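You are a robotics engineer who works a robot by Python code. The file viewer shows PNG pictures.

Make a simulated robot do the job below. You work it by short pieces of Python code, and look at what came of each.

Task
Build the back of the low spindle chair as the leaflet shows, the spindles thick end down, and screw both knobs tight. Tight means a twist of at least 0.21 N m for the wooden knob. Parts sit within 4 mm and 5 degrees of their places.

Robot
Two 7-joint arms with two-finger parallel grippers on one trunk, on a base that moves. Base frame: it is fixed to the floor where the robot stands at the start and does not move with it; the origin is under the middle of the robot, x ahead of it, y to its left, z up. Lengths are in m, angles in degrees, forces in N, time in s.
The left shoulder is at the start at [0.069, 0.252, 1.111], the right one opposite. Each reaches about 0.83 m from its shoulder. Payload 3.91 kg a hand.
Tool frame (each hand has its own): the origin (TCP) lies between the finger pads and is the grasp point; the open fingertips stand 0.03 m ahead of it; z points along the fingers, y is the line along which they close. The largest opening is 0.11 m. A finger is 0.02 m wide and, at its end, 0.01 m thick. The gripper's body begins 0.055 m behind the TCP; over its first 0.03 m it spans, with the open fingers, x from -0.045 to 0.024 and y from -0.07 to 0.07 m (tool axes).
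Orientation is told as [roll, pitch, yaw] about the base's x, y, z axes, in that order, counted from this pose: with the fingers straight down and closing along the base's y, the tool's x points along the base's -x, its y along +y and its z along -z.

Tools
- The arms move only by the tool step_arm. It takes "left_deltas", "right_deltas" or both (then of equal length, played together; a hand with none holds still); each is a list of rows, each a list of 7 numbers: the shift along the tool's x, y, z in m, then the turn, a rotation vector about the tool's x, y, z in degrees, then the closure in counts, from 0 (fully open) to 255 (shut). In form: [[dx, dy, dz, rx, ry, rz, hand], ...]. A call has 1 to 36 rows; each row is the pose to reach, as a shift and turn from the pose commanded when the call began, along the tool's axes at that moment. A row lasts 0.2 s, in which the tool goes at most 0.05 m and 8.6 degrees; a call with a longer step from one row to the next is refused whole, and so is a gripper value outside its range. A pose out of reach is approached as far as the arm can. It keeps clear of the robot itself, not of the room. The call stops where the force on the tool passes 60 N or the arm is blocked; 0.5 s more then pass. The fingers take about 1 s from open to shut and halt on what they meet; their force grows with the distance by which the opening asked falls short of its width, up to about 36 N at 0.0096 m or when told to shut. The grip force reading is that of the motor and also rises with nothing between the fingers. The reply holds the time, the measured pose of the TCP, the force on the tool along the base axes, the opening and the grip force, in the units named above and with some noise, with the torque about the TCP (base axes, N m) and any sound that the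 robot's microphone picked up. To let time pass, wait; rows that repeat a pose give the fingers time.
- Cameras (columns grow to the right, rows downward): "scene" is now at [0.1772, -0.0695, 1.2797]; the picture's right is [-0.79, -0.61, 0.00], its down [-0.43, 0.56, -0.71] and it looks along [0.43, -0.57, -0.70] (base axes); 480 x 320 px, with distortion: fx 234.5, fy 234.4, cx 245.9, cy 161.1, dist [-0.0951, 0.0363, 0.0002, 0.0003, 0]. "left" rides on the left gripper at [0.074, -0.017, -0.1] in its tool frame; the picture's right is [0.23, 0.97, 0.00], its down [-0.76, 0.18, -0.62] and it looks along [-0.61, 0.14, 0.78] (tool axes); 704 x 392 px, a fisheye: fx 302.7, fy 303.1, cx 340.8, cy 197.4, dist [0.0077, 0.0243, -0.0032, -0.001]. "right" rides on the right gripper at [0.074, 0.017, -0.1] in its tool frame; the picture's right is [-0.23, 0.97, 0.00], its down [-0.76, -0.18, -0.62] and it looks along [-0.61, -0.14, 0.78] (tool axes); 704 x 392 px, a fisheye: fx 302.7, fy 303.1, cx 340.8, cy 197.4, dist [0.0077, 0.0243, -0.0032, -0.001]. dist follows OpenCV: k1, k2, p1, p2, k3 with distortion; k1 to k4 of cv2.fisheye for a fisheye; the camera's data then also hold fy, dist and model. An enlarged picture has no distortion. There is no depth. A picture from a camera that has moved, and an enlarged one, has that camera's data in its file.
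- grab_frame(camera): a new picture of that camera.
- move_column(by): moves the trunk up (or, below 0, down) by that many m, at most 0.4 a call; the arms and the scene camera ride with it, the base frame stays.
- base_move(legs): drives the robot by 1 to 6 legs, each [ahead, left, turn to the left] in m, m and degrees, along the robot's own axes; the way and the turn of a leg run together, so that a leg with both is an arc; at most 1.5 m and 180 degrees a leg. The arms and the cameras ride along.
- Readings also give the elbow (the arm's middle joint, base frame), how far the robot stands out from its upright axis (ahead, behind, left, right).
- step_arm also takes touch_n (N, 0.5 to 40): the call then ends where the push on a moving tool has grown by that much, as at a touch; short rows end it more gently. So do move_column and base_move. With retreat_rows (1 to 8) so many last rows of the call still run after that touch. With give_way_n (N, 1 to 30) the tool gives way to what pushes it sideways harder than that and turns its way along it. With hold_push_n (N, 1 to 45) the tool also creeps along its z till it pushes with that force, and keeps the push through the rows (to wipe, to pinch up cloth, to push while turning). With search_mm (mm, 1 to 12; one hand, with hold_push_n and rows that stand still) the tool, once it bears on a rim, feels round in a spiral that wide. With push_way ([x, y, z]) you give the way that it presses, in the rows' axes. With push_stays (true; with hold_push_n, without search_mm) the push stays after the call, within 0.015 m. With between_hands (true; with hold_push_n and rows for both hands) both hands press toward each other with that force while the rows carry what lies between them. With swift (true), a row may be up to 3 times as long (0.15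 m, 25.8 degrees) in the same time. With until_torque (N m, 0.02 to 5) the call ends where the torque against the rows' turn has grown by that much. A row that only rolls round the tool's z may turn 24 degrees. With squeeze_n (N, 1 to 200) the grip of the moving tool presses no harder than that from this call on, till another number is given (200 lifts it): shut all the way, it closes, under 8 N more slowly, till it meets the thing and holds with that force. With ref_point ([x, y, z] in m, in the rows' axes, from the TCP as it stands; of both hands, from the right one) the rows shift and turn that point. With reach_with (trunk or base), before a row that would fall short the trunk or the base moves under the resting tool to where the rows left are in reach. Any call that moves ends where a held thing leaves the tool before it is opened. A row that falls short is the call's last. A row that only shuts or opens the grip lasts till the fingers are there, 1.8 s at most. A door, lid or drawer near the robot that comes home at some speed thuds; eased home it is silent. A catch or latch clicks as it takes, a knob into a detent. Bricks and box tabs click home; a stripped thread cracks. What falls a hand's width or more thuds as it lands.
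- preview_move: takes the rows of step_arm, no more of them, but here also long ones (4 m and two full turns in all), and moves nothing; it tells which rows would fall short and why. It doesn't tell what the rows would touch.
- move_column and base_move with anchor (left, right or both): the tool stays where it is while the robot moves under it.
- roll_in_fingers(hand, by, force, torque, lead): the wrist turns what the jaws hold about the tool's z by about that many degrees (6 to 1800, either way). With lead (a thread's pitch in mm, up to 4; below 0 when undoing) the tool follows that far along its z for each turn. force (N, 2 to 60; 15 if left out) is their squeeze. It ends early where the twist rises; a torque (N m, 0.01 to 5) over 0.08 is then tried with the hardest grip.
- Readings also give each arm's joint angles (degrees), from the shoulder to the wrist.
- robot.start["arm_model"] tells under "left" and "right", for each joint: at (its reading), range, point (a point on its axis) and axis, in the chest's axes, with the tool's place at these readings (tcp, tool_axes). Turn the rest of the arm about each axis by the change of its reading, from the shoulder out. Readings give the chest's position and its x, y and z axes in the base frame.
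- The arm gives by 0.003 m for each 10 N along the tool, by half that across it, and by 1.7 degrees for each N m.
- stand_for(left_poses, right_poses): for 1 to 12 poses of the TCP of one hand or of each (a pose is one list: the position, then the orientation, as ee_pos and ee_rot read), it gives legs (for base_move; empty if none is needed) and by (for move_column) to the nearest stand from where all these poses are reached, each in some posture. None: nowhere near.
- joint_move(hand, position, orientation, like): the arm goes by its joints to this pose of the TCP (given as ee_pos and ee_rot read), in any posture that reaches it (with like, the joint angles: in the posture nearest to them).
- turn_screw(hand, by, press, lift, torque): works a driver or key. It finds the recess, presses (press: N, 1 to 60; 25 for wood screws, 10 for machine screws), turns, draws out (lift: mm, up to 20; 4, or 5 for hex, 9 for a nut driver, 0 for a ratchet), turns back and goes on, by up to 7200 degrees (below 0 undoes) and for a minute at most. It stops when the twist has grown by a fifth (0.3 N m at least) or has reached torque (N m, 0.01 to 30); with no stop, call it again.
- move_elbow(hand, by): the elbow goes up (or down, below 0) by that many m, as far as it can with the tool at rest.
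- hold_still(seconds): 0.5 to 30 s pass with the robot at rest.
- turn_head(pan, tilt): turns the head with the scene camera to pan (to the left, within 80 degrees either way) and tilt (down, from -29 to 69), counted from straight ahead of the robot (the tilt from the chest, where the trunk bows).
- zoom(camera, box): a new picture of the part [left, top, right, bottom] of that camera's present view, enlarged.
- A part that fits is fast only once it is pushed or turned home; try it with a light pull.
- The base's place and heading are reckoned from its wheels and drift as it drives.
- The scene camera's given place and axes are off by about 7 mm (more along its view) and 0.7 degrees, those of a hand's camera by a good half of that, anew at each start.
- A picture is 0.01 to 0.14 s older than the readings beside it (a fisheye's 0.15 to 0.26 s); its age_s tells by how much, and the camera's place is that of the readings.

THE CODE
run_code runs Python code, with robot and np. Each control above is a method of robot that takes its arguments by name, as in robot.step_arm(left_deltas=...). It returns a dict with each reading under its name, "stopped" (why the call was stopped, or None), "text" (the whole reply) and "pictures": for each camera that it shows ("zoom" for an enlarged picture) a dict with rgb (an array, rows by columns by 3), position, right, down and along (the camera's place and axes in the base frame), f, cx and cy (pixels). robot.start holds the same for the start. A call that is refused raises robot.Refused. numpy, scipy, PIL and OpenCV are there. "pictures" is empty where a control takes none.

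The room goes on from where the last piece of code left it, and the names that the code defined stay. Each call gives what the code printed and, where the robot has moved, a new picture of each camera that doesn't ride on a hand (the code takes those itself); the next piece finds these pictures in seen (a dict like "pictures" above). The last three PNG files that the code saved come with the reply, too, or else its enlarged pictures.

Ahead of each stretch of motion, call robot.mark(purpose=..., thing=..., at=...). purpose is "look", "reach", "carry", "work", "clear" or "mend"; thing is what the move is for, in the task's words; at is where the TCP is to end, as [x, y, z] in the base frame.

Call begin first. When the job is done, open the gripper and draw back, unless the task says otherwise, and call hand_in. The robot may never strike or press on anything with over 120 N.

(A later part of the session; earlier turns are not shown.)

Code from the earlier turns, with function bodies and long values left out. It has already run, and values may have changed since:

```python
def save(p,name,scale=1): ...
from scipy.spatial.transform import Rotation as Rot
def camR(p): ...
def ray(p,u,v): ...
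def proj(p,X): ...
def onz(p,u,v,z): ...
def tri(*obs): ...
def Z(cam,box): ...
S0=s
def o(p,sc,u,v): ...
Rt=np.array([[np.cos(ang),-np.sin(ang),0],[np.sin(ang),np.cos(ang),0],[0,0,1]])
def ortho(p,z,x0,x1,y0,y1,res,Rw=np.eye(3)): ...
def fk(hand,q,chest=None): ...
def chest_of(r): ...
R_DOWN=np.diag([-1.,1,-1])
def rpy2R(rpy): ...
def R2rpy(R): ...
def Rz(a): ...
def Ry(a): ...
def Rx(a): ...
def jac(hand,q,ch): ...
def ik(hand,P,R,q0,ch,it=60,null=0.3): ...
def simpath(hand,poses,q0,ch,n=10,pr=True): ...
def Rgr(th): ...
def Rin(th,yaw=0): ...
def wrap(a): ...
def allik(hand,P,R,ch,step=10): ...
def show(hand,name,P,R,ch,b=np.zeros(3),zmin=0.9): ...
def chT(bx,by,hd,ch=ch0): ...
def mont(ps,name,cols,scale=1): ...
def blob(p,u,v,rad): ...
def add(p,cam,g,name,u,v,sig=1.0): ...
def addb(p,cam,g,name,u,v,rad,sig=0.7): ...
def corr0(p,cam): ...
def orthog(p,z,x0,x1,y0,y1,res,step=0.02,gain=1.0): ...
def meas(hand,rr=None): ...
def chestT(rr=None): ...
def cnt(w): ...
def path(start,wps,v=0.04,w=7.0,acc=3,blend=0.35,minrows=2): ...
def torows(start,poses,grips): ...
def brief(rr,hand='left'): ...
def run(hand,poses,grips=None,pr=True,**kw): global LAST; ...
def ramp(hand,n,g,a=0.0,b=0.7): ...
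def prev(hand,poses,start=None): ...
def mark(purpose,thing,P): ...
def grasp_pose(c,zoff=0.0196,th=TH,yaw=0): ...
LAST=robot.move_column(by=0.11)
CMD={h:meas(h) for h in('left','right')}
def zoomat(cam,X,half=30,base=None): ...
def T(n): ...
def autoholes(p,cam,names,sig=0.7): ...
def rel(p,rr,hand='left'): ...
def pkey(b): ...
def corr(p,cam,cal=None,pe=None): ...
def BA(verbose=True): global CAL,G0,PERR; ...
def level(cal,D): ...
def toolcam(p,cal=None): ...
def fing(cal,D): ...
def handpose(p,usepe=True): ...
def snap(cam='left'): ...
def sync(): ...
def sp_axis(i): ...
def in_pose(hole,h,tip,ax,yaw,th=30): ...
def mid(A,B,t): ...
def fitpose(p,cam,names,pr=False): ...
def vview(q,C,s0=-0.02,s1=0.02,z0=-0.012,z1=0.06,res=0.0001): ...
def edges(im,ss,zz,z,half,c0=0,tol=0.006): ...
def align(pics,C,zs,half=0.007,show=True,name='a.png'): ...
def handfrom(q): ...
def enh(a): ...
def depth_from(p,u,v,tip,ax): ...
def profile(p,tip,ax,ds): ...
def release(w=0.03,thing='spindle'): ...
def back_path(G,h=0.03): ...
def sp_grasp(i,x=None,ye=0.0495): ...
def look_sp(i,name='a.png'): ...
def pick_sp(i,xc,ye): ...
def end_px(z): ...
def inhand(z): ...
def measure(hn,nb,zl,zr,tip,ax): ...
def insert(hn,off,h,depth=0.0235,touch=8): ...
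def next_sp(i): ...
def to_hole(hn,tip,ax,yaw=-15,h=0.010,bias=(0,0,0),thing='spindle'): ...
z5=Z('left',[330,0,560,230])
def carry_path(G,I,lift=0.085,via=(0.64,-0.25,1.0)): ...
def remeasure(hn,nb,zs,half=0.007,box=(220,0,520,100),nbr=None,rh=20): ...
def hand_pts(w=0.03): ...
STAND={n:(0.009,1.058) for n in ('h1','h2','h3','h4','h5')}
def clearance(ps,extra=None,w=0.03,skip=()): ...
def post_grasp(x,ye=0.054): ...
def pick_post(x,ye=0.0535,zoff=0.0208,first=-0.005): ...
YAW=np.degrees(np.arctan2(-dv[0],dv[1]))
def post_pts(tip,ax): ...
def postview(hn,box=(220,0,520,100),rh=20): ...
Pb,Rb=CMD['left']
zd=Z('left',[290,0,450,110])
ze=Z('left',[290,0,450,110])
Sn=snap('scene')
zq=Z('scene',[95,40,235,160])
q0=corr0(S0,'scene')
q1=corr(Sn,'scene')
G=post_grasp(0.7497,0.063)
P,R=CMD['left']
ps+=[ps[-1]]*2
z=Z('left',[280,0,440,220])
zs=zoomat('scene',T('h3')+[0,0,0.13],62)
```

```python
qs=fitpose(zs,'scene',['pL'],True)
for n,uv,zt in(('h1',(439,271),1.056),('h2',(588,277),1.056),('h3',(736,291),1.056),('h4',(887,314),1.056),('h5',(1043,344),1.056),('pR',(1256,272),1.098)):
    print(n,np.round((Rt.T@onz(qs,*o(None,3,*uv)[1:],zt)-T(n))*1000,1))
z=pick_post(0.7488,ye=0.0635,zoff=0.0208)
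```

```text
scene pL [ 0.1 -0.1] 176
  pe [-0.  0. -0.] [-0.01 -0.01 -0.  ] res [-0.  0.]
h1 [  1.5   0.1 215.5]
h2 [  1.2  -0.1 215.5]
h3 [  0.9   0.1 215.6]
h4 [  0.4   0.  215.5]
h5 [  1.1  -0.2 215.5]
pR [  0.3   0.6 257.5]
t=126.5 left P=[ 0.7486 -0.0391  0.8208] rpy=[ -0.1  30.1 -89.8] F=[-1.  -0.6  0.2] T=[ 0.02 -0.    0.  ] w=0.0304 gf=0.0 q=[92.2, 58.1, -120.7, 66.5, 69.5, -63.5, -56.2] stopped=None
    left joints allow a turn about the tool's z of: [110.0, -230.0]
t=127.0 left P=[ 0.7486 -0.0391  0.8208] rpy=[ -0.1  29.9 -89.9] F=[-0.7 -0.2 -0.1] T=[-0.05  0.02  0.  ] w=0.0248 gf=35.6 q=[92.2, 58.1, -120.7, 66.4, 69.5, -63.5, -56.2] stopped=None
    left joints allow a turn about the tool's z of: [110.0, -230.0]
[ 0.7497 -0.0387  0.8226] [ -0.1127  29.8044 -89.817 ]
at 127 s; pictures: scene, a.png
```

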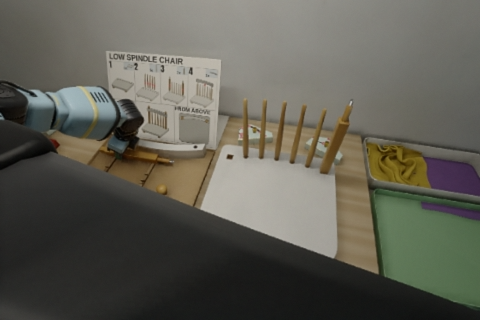

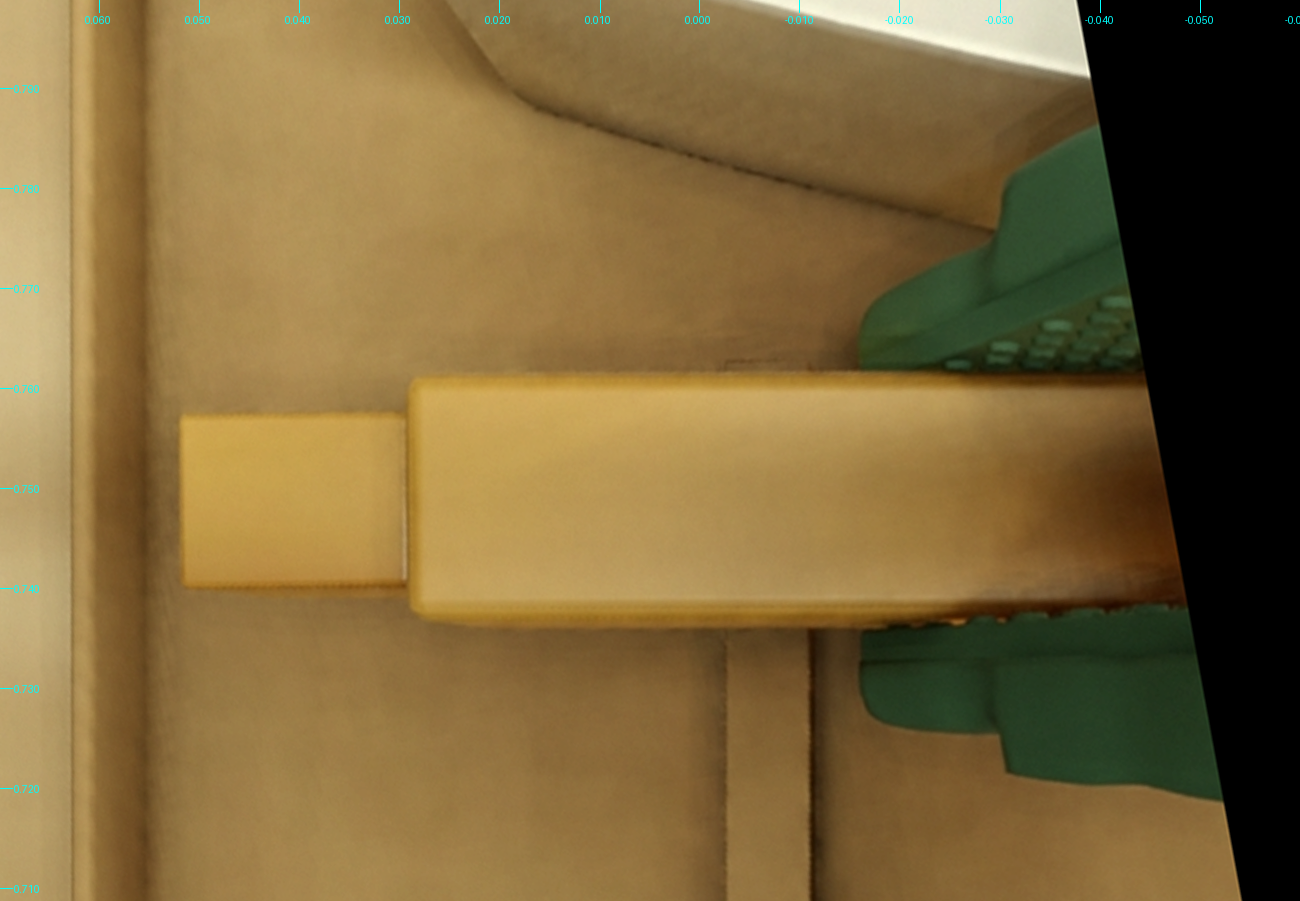

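```python
Pg,Rg=CMD['left'];TIP=Rg.T@(np.array([0.7489,0.0522,0.8057])-Pg);AX=Rg.T@np.array([0,1.,0]);AX[1]=0.001;print(TIP,AX)
I=in_pose(T('pL')+[-0.002,0.001,0],0.013,TIP,AX,YAW)
G=CMD['left']
ps=path(G,[(G[0]+[-0.005,0,0.085],G[1]),(np.array([0.68,-0.2,1.0]),mid(G[1],I[1],0.5)),(I[0]+[-0.045,0.015,0.035],I[1]),I],v=0.04,w=7.5,blend=0.45);ps+=[ps[-1]]*2
print(clearance(ps,post_pts(TIP,AX),0.025));prev('left',ps);print(np.round([(P+R@TIP)[2] for P,R in ps],3));print(np.round([(P+R@(TIP-AX*0.283))[[0,2]] for P,R in ps[:9]],3))
```

```text
[ 0.0705 -0.0004  0.0599] [0.8678 0.001  0.4971]
[226 227 223 209 191 173 157 143 131 121 114 113 114 115 111 103  92  80  63  38  23  18  18  18]
every row is in reach
[0.819 0.845 0.878 0.894 0.899 0.903 0.907 0.911 0.914 0.916 0.916 0.914 0.912 0.908 0.903 0.898 0.894 0.891 0.889 0.876 0.861 0.853 0.853 0.853]
[[0.749 0.819]
 [0.747 0.845]
 [0.747 0.882]
 [0.751 0.912]
 [0.757 0.939]
 [0.762 0.967]
 [0.765 0.995]
 [0.766 1.023]
 [0.767 1.05 ]]
at 127 s; pictures: scene
```

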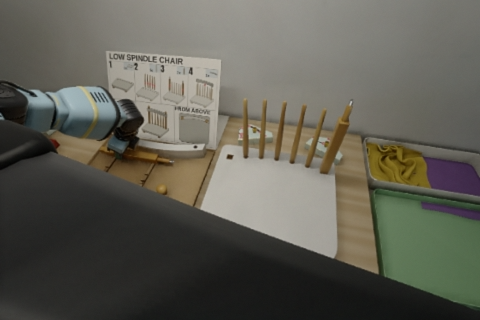

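```python
mark('carry','post',I[0]-[0,0,0.037])
rr=run('left',ps);p=sync();P,R=CMD['left'];print('tip',P+R@TIP-T('pL'),'axis',R@AX)
qs=postview('pL',rh=16)
```

```text
t=132.2 left P=[ 0.7591 -0.4128  0.9449] rpy=[ -0.3 -60.1   0.5] F=[-0.7 -0.3 -0.9] T=[0.01 0.03 0.01] w=0.0241 gf=36.0 q=[87.8, 49.7, -108.1, 117.4, 2.2, -74.6, 105.9] stopped=None
    left joints allow a turn about the tool's z of: [300.0, -160.0]
tip [-0.0039  0.0001  0.0105] axis [-0.0014 -0.0024 -1.0001]
e [ 0.1236 -0.9923] dist 0.1445041834912763 height 0.08557661380966974
e [ 0.8185 -0.5745] dist 0.7461835626419993 height 0.46082219330625074
at 132 s; pictures: scene, a.png, b.png
```

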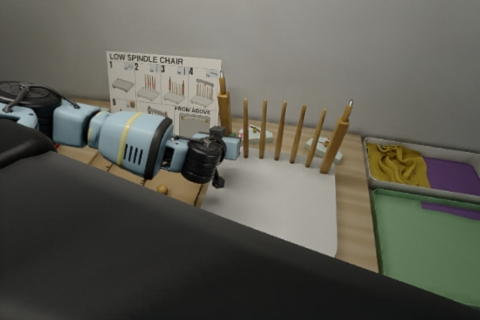

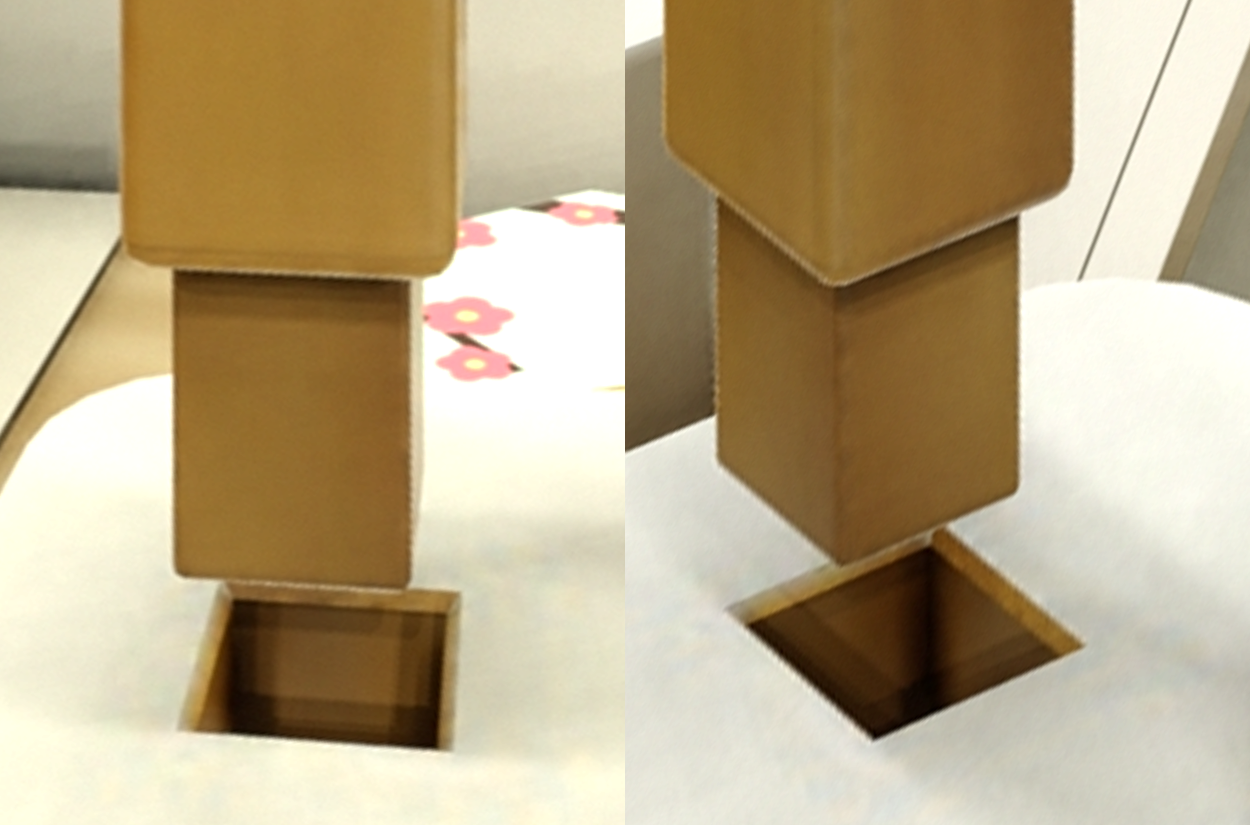

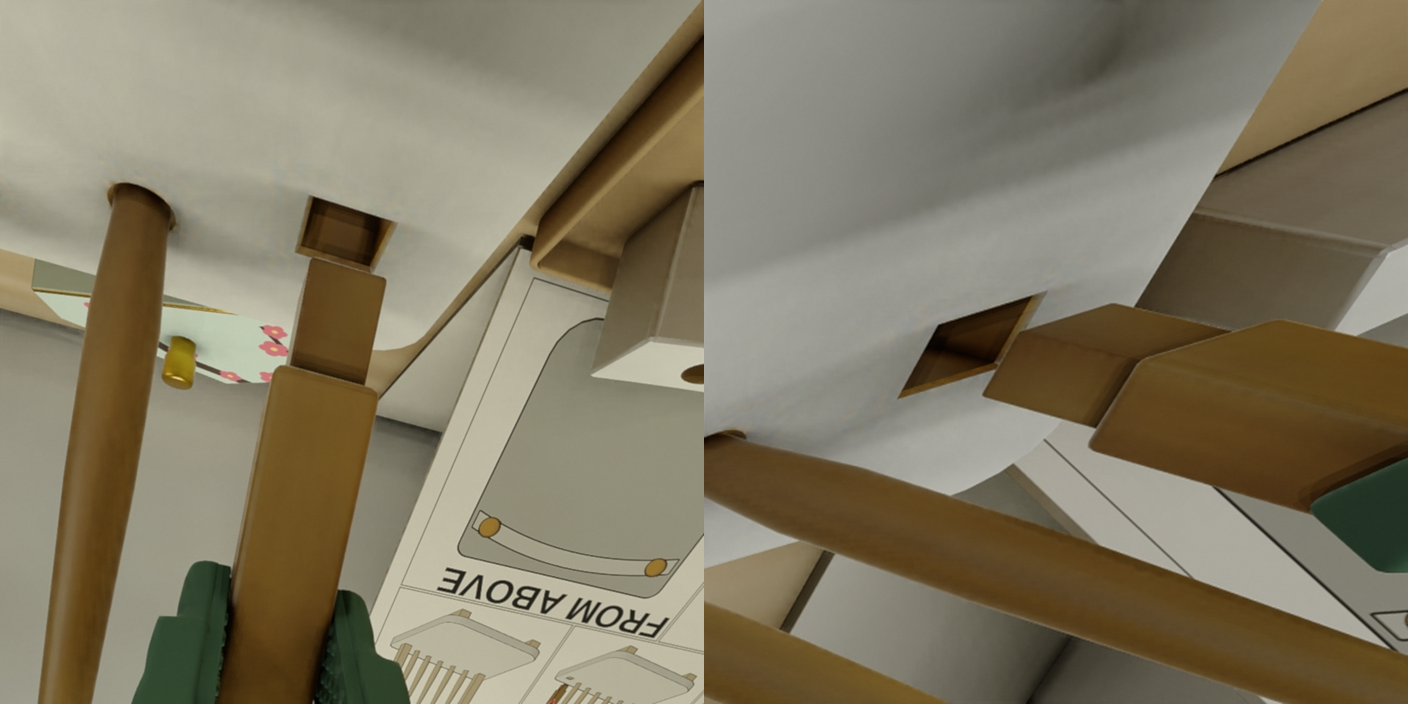

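```python
d=insert('pL',np.array([-0.0025,0.0017]),0.0121,depth=0.029,touch=12)
brief(LAST);zc=Z('left',[290,0,450,130]);save(zc,'c.png')
```

```text
stopped depth mm 22.0 moved [ 0.0032 -0.0004 -0.0341] F [1.0, -0.4, -0.3]
t=134.9 left P=[ 0.763  -0.4148  0.9077] rpy=[ -0.3 -60.1   0.5] F=[ 1.1  0.1 -0.3] T=[ 0.01 -0.09  0.  ] w=0.0241 gf=36.7 q=[84.4, 47.4, -109.1, 112.7, -1.8, -72.9, 108.8] stopped=stopped in row 11 (left hand): the force on the tool changed by as much as was asked; the commanded pose now lies on the row's line, as far along as the tool got
    left joints allow a turn about the tool's z of: [310.0, -160.0] | stopped in row 11 (left hand): the force on the tool changed by as much as was asked; the commanded pose now lies on the row's line, as far along as the tool got
at 135 s; pictures: scene, b.png, c.png
```

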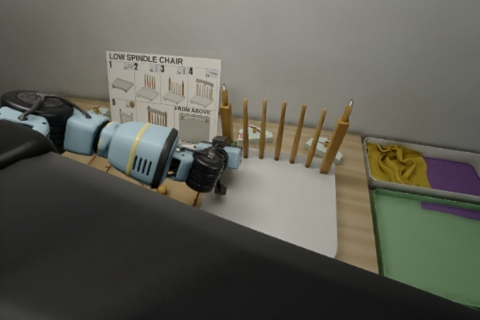

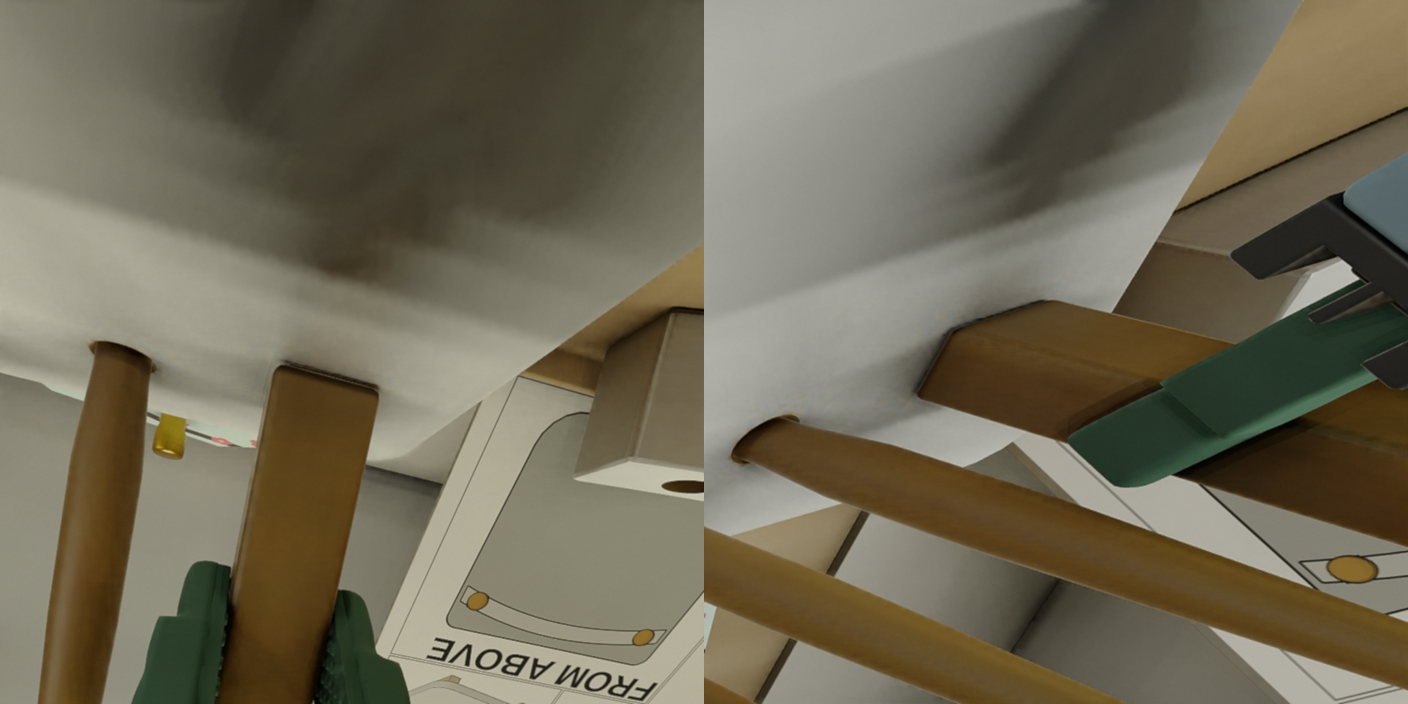

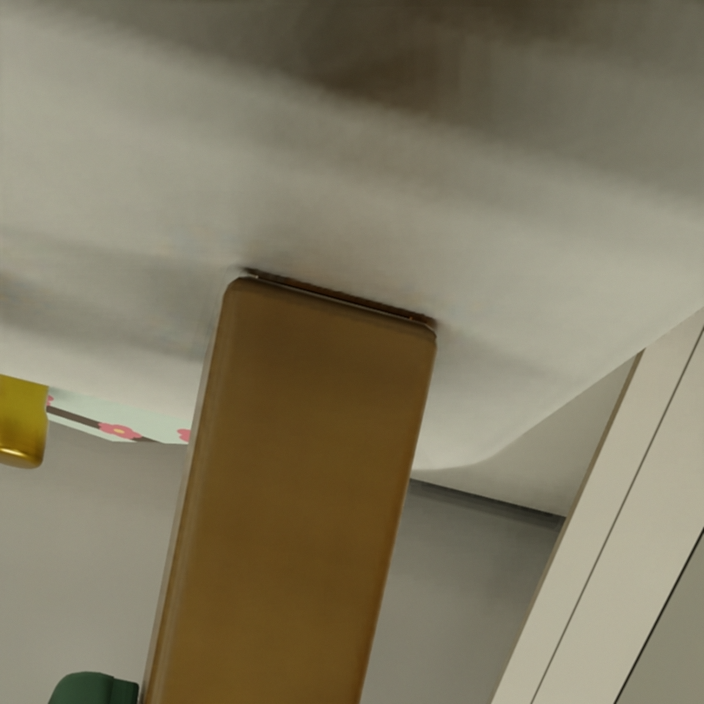

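```python
release(0.036,'post');STAND['pL']=(0.0177,1.10)
RG=Rz(90)@R_DOWN;RC=np.array([0.7875,-0.1443,0.822]);P,R=CMD['left']
ps=path(CMD['left'],[(P+[-0.08,0,0.025],R),(np.array([0.72,-0.25,0.96]),mid(R,RG,0.6)),(RC+[0,0,0.11],RG),(RC+[0,0,0.058],RG)],v=0.04,w=7.5,blend=0.4);ps+=[ps[-1]]*2
print(clearance(ps,w=0.04));prev('left',ps)
q=simpath('left',[(str(i),P,R) for i,(P,R) in enumerate(ps)][::3]+[('g',RC,RG),('up',RC+[-0.02,0,0.12],RG),('a',(0.72,-0.2,1.05),Rz(45)@R_DOWN),('b',(0.72,-0.3,1.15),R_DOWN),('c',(0.78,-0.5,1.16),Rz(-70)@R_DOWN),('put',(0.8024,-0.56,1.15),Rz(-90)@R_DOWN),('down',(0.8024,-0.56,1.08),Rz(-90)@R_DOWN)],LAST['left_joint angles'],chestT(),n=4)
```

```text
[ 12  20  43  44  38  40  48  46  54  60  66  78  78  77  84 106 137 153 153 153 153 153]
every row is in reach
0        [  77   49 -100  115   -4  -74  103] err 0 0 min|j6| 73 elbow [ 0.52 -0.14  1.12]
3        [ 70  55 -94 130  -3 -86 103] err 0 0 min|j6| 77 elbow [ 0.5  -0.11  1.11]
6        [ 69  61 -82 129  16 -86 110] err 0 0 min|j6| 86 elbow [ 0.48 -0.08  1.13]
9        [ 70  67 -74 123  36 -84 115] err 0 0 min|j6| 84 elbow [ 0.46 -0.06  1.15]
12       [ 72  69 -70 110  56 -82 115] err 0 0 min|j6| 82 elbow [ 0.45 -0.06  1.17]
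15       [ 74  66 -68  87  71 -82 111] err 0 0 min|j6| 81 elbow [ 0.47 -0.07  1.16]
18       [ 74  60 -69  68  78 -79 106] err 0 0 min|j6| 79 elbow [ 0.49 -0.09  1.15]
21       [ 73  59 -70  66  79 -77 106] err 0 0 min|j6| 77 elbow [ 0.49 -0.09  1.14]
g        [ 69  54 -72  59  79 -71 103] err 0 0 min|j6| 71 elbow [ 0.5  -0.11  1.12]
up       [ 78  66 -70  78  81 -84 110] err 0 0 min|j6| 74 elbow [ 0.47 -0.07  1.17]
a        [ 90  72 -72  99  87 -96  80] err 0 0 min|j6| 86 elbow [ 0.45 -0.05  1.21]
b        [ 111   60  -81  100   96 -104   50] err 0 0 min|j6| 99 elbow [ 0.51 -0.09  1.26]
c        [117  27 -92  75 100 -97 -12] err 0 0 min|j6| 97 elbow [ 0.59 -0.26  1.3 ]
put      [118  15 -96  60 103 -95 -35] err 0 0 min|j6| 95 elbow [ 0.6  -0.33  1.31]
down     [112  16 -99  64 100 -88 -34] err 0 0 min|j6| 88 elbow [ 0.61 -0.32  1.28]
at 136 s; pictures: scene
```

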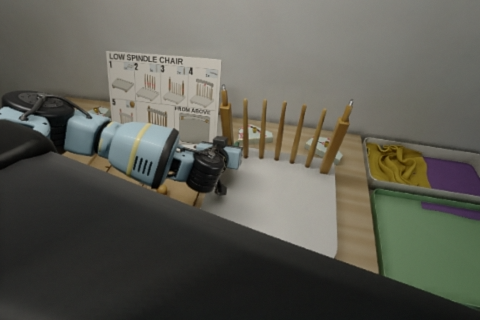

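```python
mark('reach','top rail',RC)
rr=run('left',ps,ramp('left',len(ps),cnt(0.045),0.3,0.7))
p=sync();print(CMD['left'][0],R2rpy(CMD['left'][1]))
zA=Z('left',[160,0,540,60]);zB=Z('left',[240,0,480,240])
a=orthog(corr(zA,'left'),0.830,0.74,0.85,-0.33,-0.08,0.0002,step=0.02,gain=1.2);b=orthog(corr(zB,'left'),0.830,0.74,0.85,-0.33,-0.08,0.0002,step=0.02,gain=1.2)
save(np.vstack([a,b]),'a.png');mont([zA,zB],'b.png',2)
zs=zoomat('scene',T('h3')+[0,0,0.13],62);save(zs,'c.png',3)
```

```text
t=140.3 left P=[ 0.7854 -0.1432  0.8805] rpy=[ 0.1 -0.3 90. ] F=[ 0.  -0.1 -0.1] T=[ 0.01 -0.03  0.  ] w=0.0447 gf=0.1 q=[82.2, 60.3, -85.9, 67.0, 85.6, -72.6, 106.7] stopped=None
    left joints allow a turn about the tool's z of: [270.0, -60.0]
[ 0.7872 -0.1456  0.8786] [ 0.0645 -0.3124 89.9254]
at 140 s; pictures: scene, a.png, b.png, c.png
```

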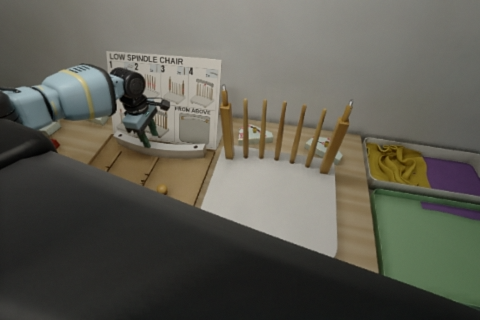

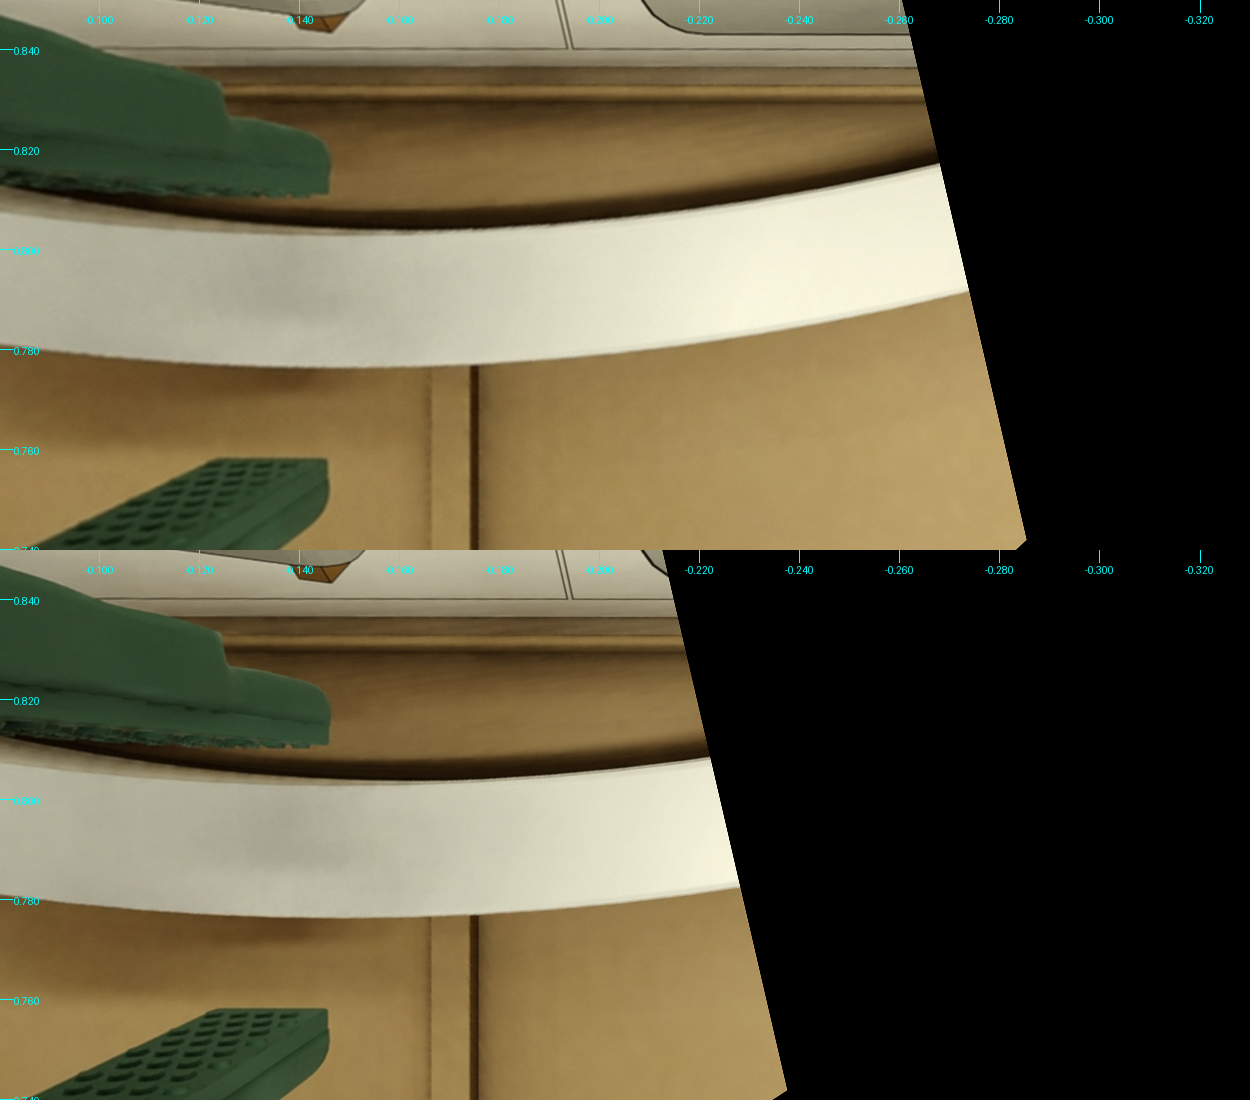

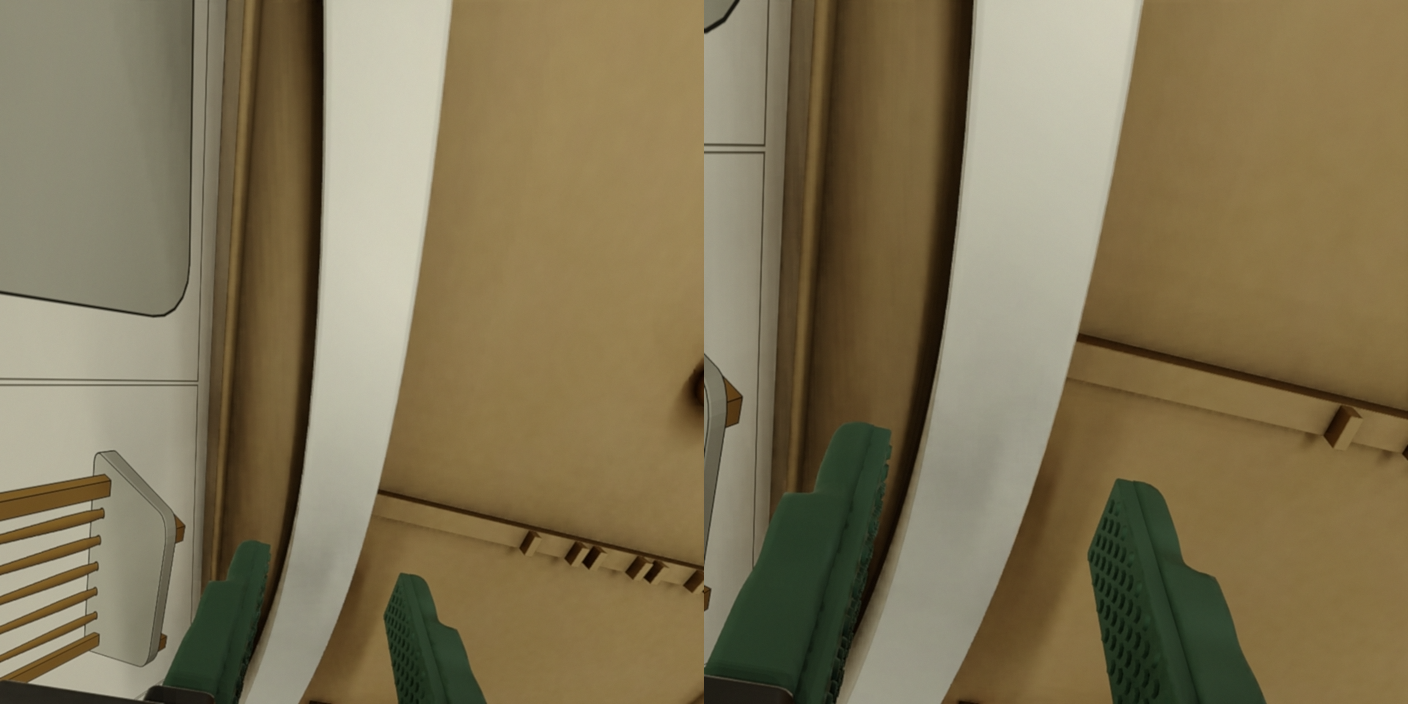

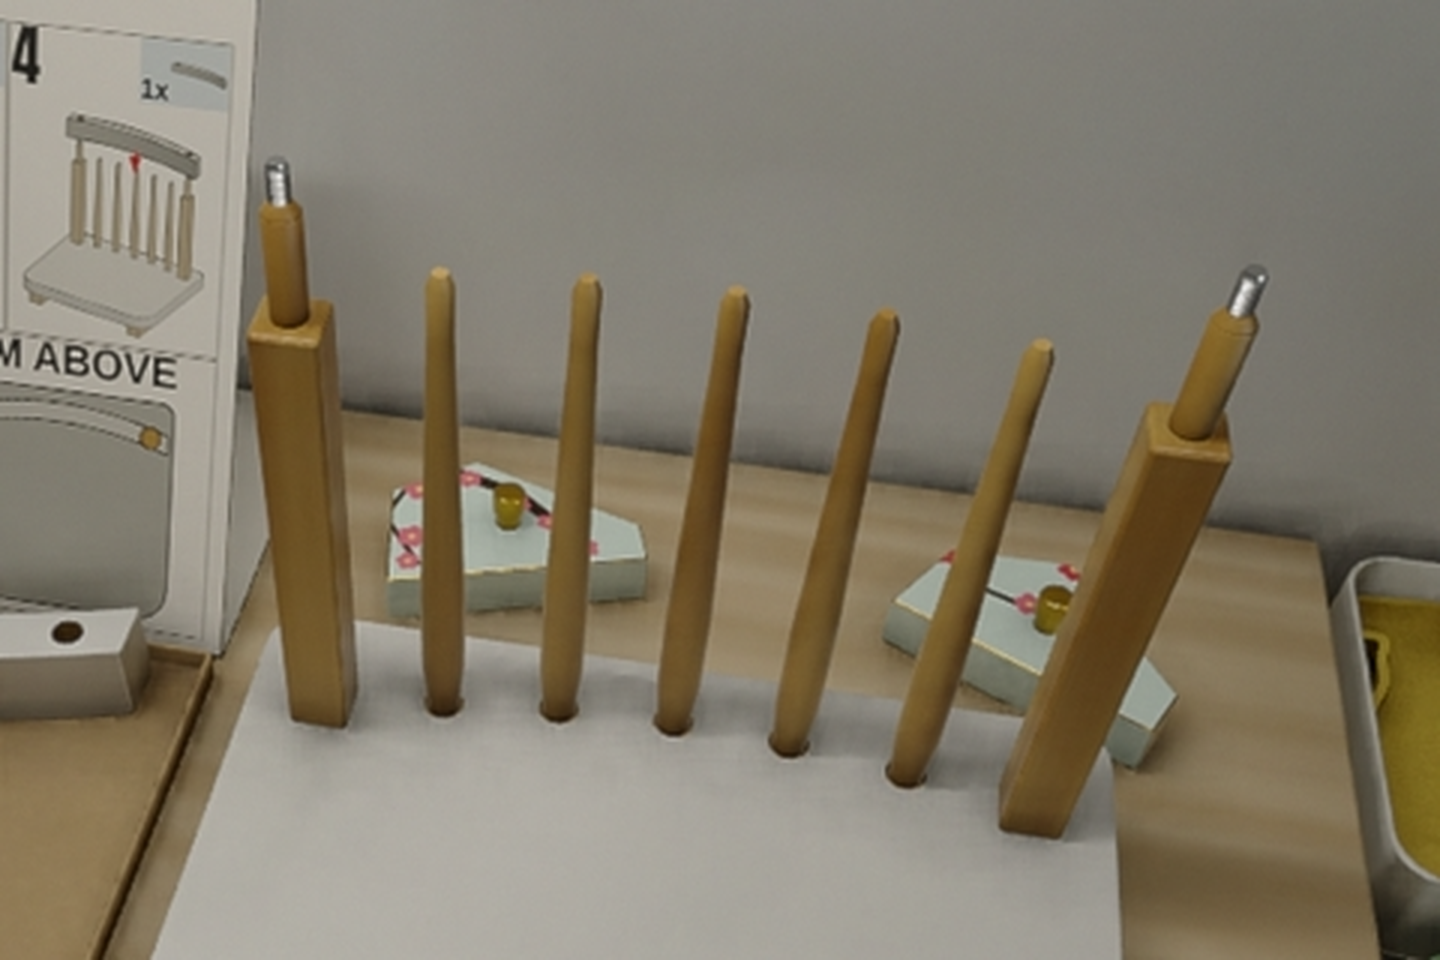

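```python
zC=Z('left',[110,0,590,30]);print(zC['f'],zC['cx'],zC['cy'])
save(orthog(corr(zC,'left'),0.830,0.74,0.85,-0.33,-0.08,0.0002,step=0.02,gain=1.2),'a.png')
ZS={}
for n in('pL','pR'):
    ZS['s'+n]=zoomat('scene',T(n)+[0,0,0.24],27);ZS['r'+n]=zoomat('right',T(n)+[0,0,0.24],16)
mont([ZS['spL'],ZS['spR']],'b.png',2,1.5);mont([ZS['rpL'],ZS['rpR']],'c.png',2)
print({k:v['f'] for k,v in ZS.items()})
```

```text
293.0 330.2 589.5
Traceback (most recent call last):
  File "code71", line 6, in <module>
    ZS['s'+n]=zoomat('scene',T(n)+[0,0,0.24],27);ZS['r'+n]=zoomat('right',T(n)+[0,0,0.24],16)
                                                           ~~~~~~^^^^^^^^^^^^^^^^^^^^^^^^^^^^
  File "code18", line 12, in zoomat
    return Z(cam,[int(round(x)) for x in box])
  File "code3", line 36, in Z
    def Z(cam,box): return robot.zoom(camera=cam,box=list(box))['pictures']['zoom']
                           ~~~~~~~~~~^^^^^^^^^^^^^^^^^^^^^^^^^^
Refused: 712 is not a number from 0 to 704
at 140 s; pictures: a.png
```

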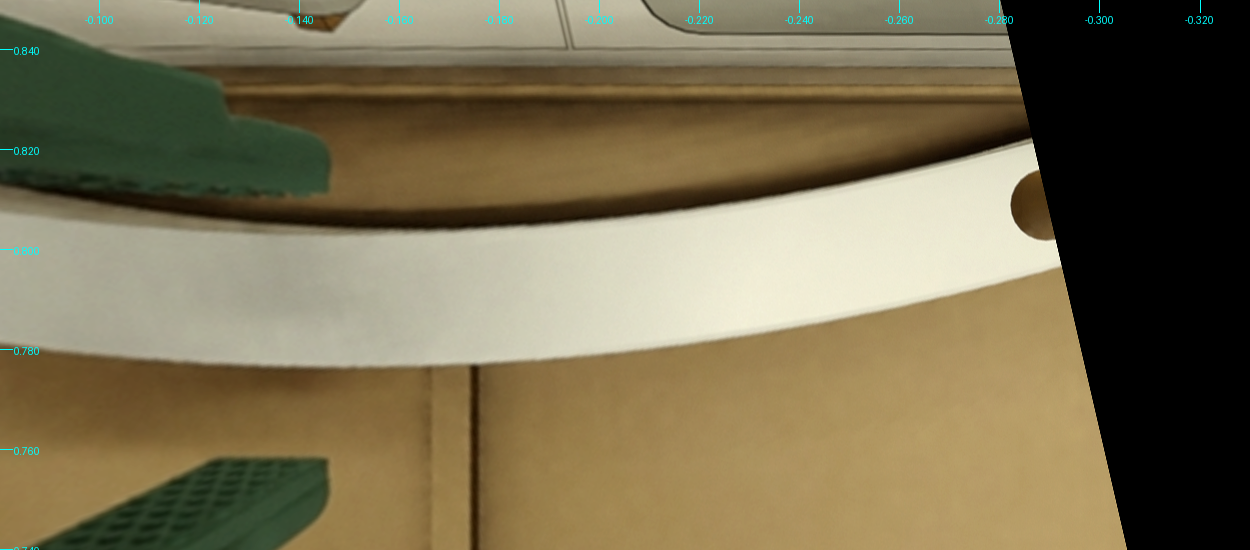

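```python
ZS={n:zoomat('scene',T(n)+[0,0,0.23],27) for n in('pL','pR')}
mont([ZS['pL'],ZS['pR']],'c.png',2,1.5)
RC=np.array([0.7898,-0.1448,0.8215]);P0=CMD['left'][0]
ps=[(np.r_[RC[:2],P0[2]-0.008],RG)]+[(RC+[0,0,d],RG) for d in (0.032,0.016,0.005,0)]
rr=run('left',ps)
if not rr['stopped'] and np.linalg.norm(rr['left_wrist_force'])<3:
    rr=run('left',[(RC,RG)]*2,[255]*2);p=sync();print(CMD['left'][0],R2rpy(CMD['left'][1]))
    zC=Z('left',[70,0,640,20]);zrail=zC;print(zC['f'],zC['cx'],zC['cy'])
    save(orthog(corr(zC,'left'),0.830,0.74,0.85,-0.33,-0.08,0.0002,step=0.02,gain=1.2),'a.png')
    zs=zoomat('scene',RC,45);zrail_s=zs;save(zs,'b.png',2.5)
```

```text
t=141.7 left P=[ 0.7889 -0.144   0.8231] rpy=[ 0.   0.2 90.1] F=[-0.   1.2 -0.9] T=[ 0.01  0.   -0.01] w=0.0447 gf=0.0 q=[78.0, 55.3, -88.0, 58.4, 87.7, -65.9, 102.9] stopped=None
    left joints allow a turn about the tool's z of: [270.0, -70.0]
t=142.5 left P=[ 0.789  -0.1442  0.8229] rpy=[ 0.   0.2 90.1] F=[0.5 0.1 0.5] T=[ 0.07 -0.05  0.02] w=0.028 gf=36.0 q=[78.0, 55.3, -88.0, 58.4, 87.7, -65.8, 103.0] stopped=None
    left joints allow a turn about the tool's z of: [270.0, -70.0]
[ 0.7897 -0.1449  0.824 ] [-0.1046  0.0978 90.1056]
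194.4 287.0 416.8
at 143 s; pictures: scene, c.png, a.png, b.png
```

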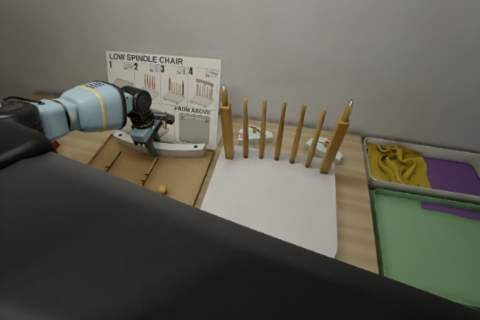

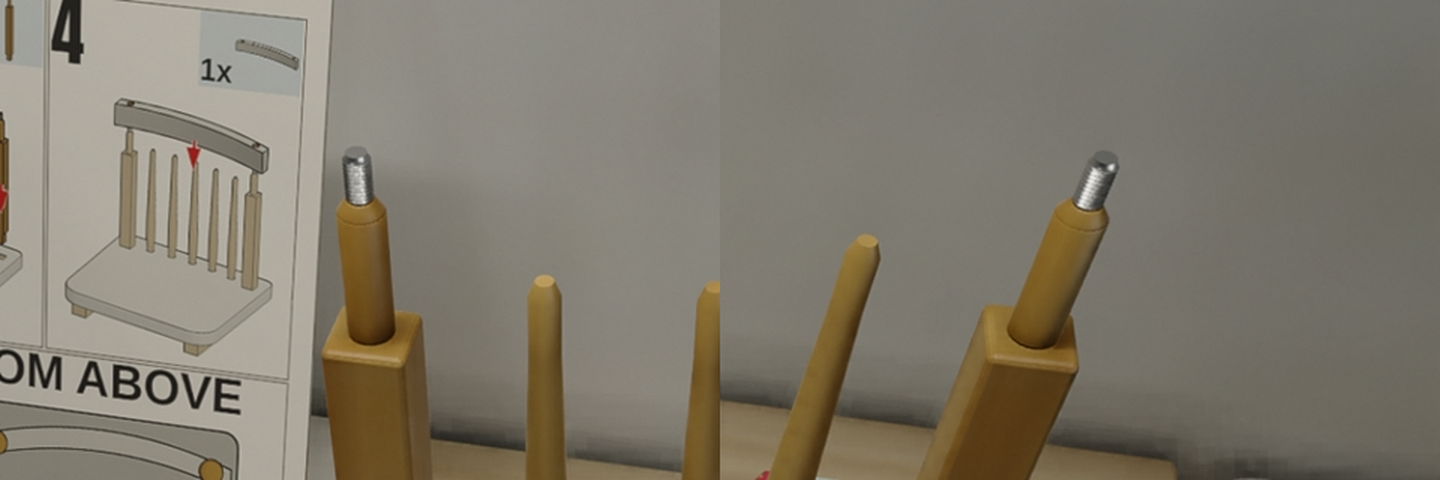

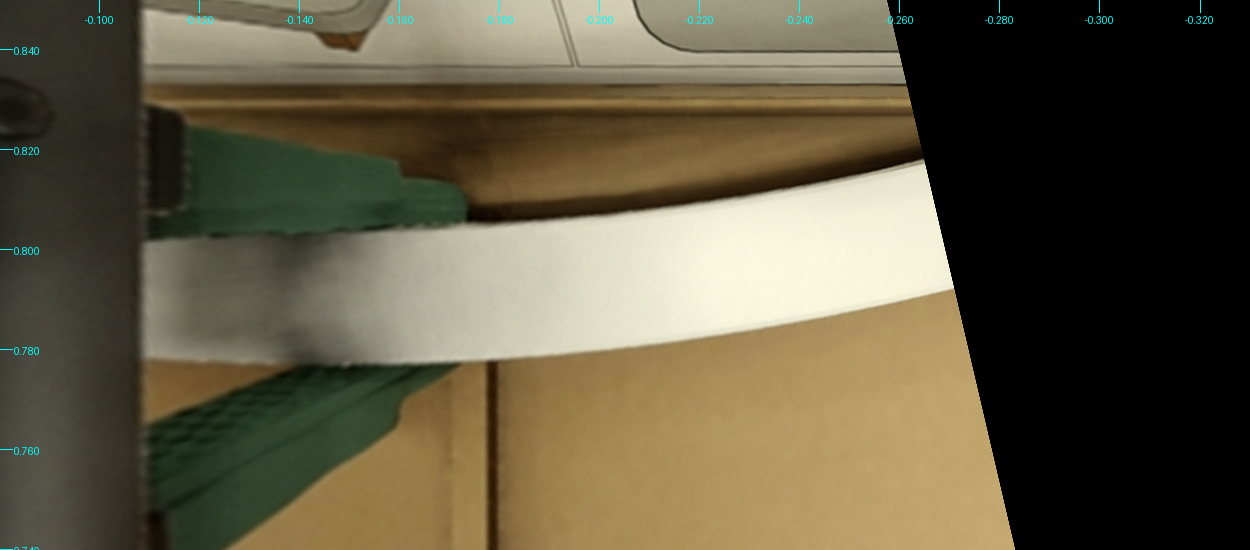

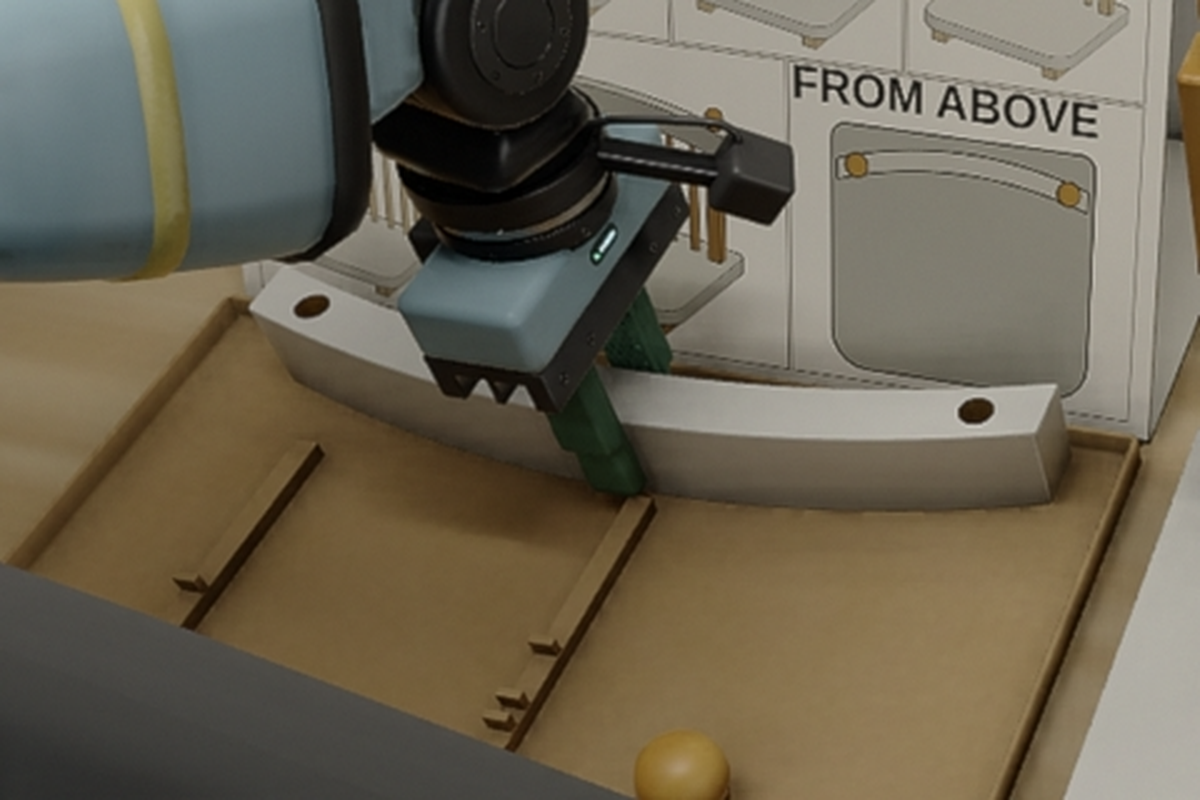

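```python
q=corr(zrail_s,'scene');hl=Rt.T@onz(q,*o(None,2.5,311,306)[1:],0.830);hr=Rt.T@onz(q,*o(None,2.5,976,410)[1:],0.830);print(hl,hr,T('rL'),T('rR'))
STUD={n:Rt.T@onz(corr(ZS[n],'scene'),*o(None,1.5,*uv)[1:],1.099) for n,uv in(('pL',(357,153)),('pR',(1106-720,158)))}
for n in STUD: print(n,STUD[n],STUD[n]-T(n))
Pg,Rg=CMD['left']
HA=Rg.T@(np.array([0.8088,0.0003,0.830])-Pg);HB=Rg.T@(np.array([0.8092,-0.2895,0.830])-Pg);print(HA,HB) # A goes to the right post, B to the left
def rail_pose(ztop,A=None,B=None):
    A=T('pR') if A is None else A;B=T('pL') if B is None else B
    R=Rot.align_vectors([[0,0,1.],(B-A)*[1,1,0]/0.29],[Rg.T@[0,0,1.],(HB-HA)/0.29],weights=[np.inf,1])[0].as_matrix()
    c=(A+B)/2;c[2]=ztop;return c-R@(HA+HB)/2,R
PUT=rail_pose(1.099+0.009+0.045);print(PUT[0],R2rpy(PUT[1]))
railpts=np.array([(x,-0.019*(x/0.145)**2+b,z_) for x in np.linspace(-0.173,0.173,25) for b in(-0.0135,0.0135) for z_ in(-0.006,0.039)])
G=CMD['left'];RD=lambda y:Rz(y)@R_DOWN
ps=path(G,[(G[0]+[-0.005,0,0.09],G[1]),((0.73,-0.2,1.07),RD(45)),((0.73,-0.31,1.18),RD(0)),((0.79,-0.52,1.185),RD(-72)),(PUT[0]+[0,0,0.02],PUT[1]),PUT],v=0.04,w=7.8,blend=0.45);ps+=[ps[-1]]*2
print(len(ps),clearance(ps,railpts,0.028))
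print('leaflet',np.round([min(((0.85+(X[2]-0.783)*0.542)-X[0]) if X[2]<1.05 else 0.3 for X in railpts@R.T+P) for P,R in ps],3))
print('min x',np.round([(railpts@R.T+P)[:,0].min() for P,R in ps],2))
prev('left',ps)
```

```text
[ 0.8086 -0.0008  0.83  ] [ 0.8098 -0.29    0.83  ] [0.8071 0.0004 0.83  ] [ 0.8077 -0.289   0.8298]
pL [ 0.7804 -0.4163  1.099 ] [-0.0006 -0.001   0.2586]
pR [ 0.7839 -0.7048  1.099 ] [-0.0001  0.0004  0.2585]
[-0.1452 -0.0194 -0.0063] [ 0.1446 -0.0193 -0.0058]
[ 0.8018 -0.5597  1.1469] [ -0.105    0.0969 -89.3754]
30 [ 82  82  79  72  60  65  83 107 125 113 108 110 108  92  74  54  43  43  43  44  44  45  46  45  40  32  21   8   8   8]
leaflet [0.029 0.044 0.065 0.075 0.077 0.08  0.085 0.09  0.094 0.099 0.3   0.3   0.3   0.3   0.3   0.3   0.3   0.3   0.3   0.3   0.3   0.3   0.3   0.3   0.3   0.3
 0.3   0.3   0.3   0.3  ]
min x [0.78 0.77 0.77 0.76 0.74 0.71 0.68 0.65 0.63 0.6  0.59 0.58 0.57 0.56 0.56 0.56 0.57 0.58 0.59 0.6  0.62 0.64 0.67 0.69 0.72 0.75 0.76 0.76 0.76 0.76]
every row is in reach
at 143 s; pictures: scene
```

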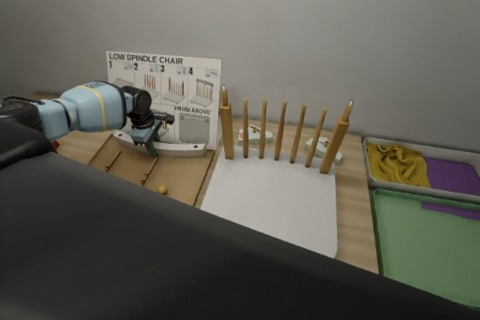

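```python
mark('carry','top rail',PUT[0]-[0,0,0.066])
rr=run('left',ps);p=sync();P,R=CMD['left'];print(P,R2rpy(R),'A',P+R@HA-T('pR'),'B',P+R@HB-T('pL'))
def railviews():
    zA=zoomat('scene',T('pR')+[0,0,0.27],27);zB=zoomat('scene',T('pL')+[0,0,0.27],27);zM=zoomat('scene',T('h3')+[0,0,0.22],65)
    mont([zB,zA],'a.png',2,1.5);save(zM,'b.png',3);return zA,zB,zM
zA,zB,zM=railviews()
zC=Z('left',[70,0,640,20]);save(zC,'c.png',1.5)
```

```text
t=148.7 left P=[ 0.8036 -0.5573  1.147 ] rpy=[  0.   -0.1 -89. ] F=[-0.7 -0.1 -2. ] T=[ 0.02 -0.02 -0.01] w=0.028 gf=36.0 q=[110.9, 15.3, -84.1, 60.2, 92.5, -100.4, -33.8] stopped=None
    left joints allow a turn about the tool's z of: [130.0, -200.0]
[ 0.8027 -0.5582  1.1475] [ -0.176   -0.034  -89.0236] A [0.0018 0.0016 0.3134] B [-0.      0.0013  0.3129]
at 149 s; pictures: scene, a.png, b.png, c.png
```

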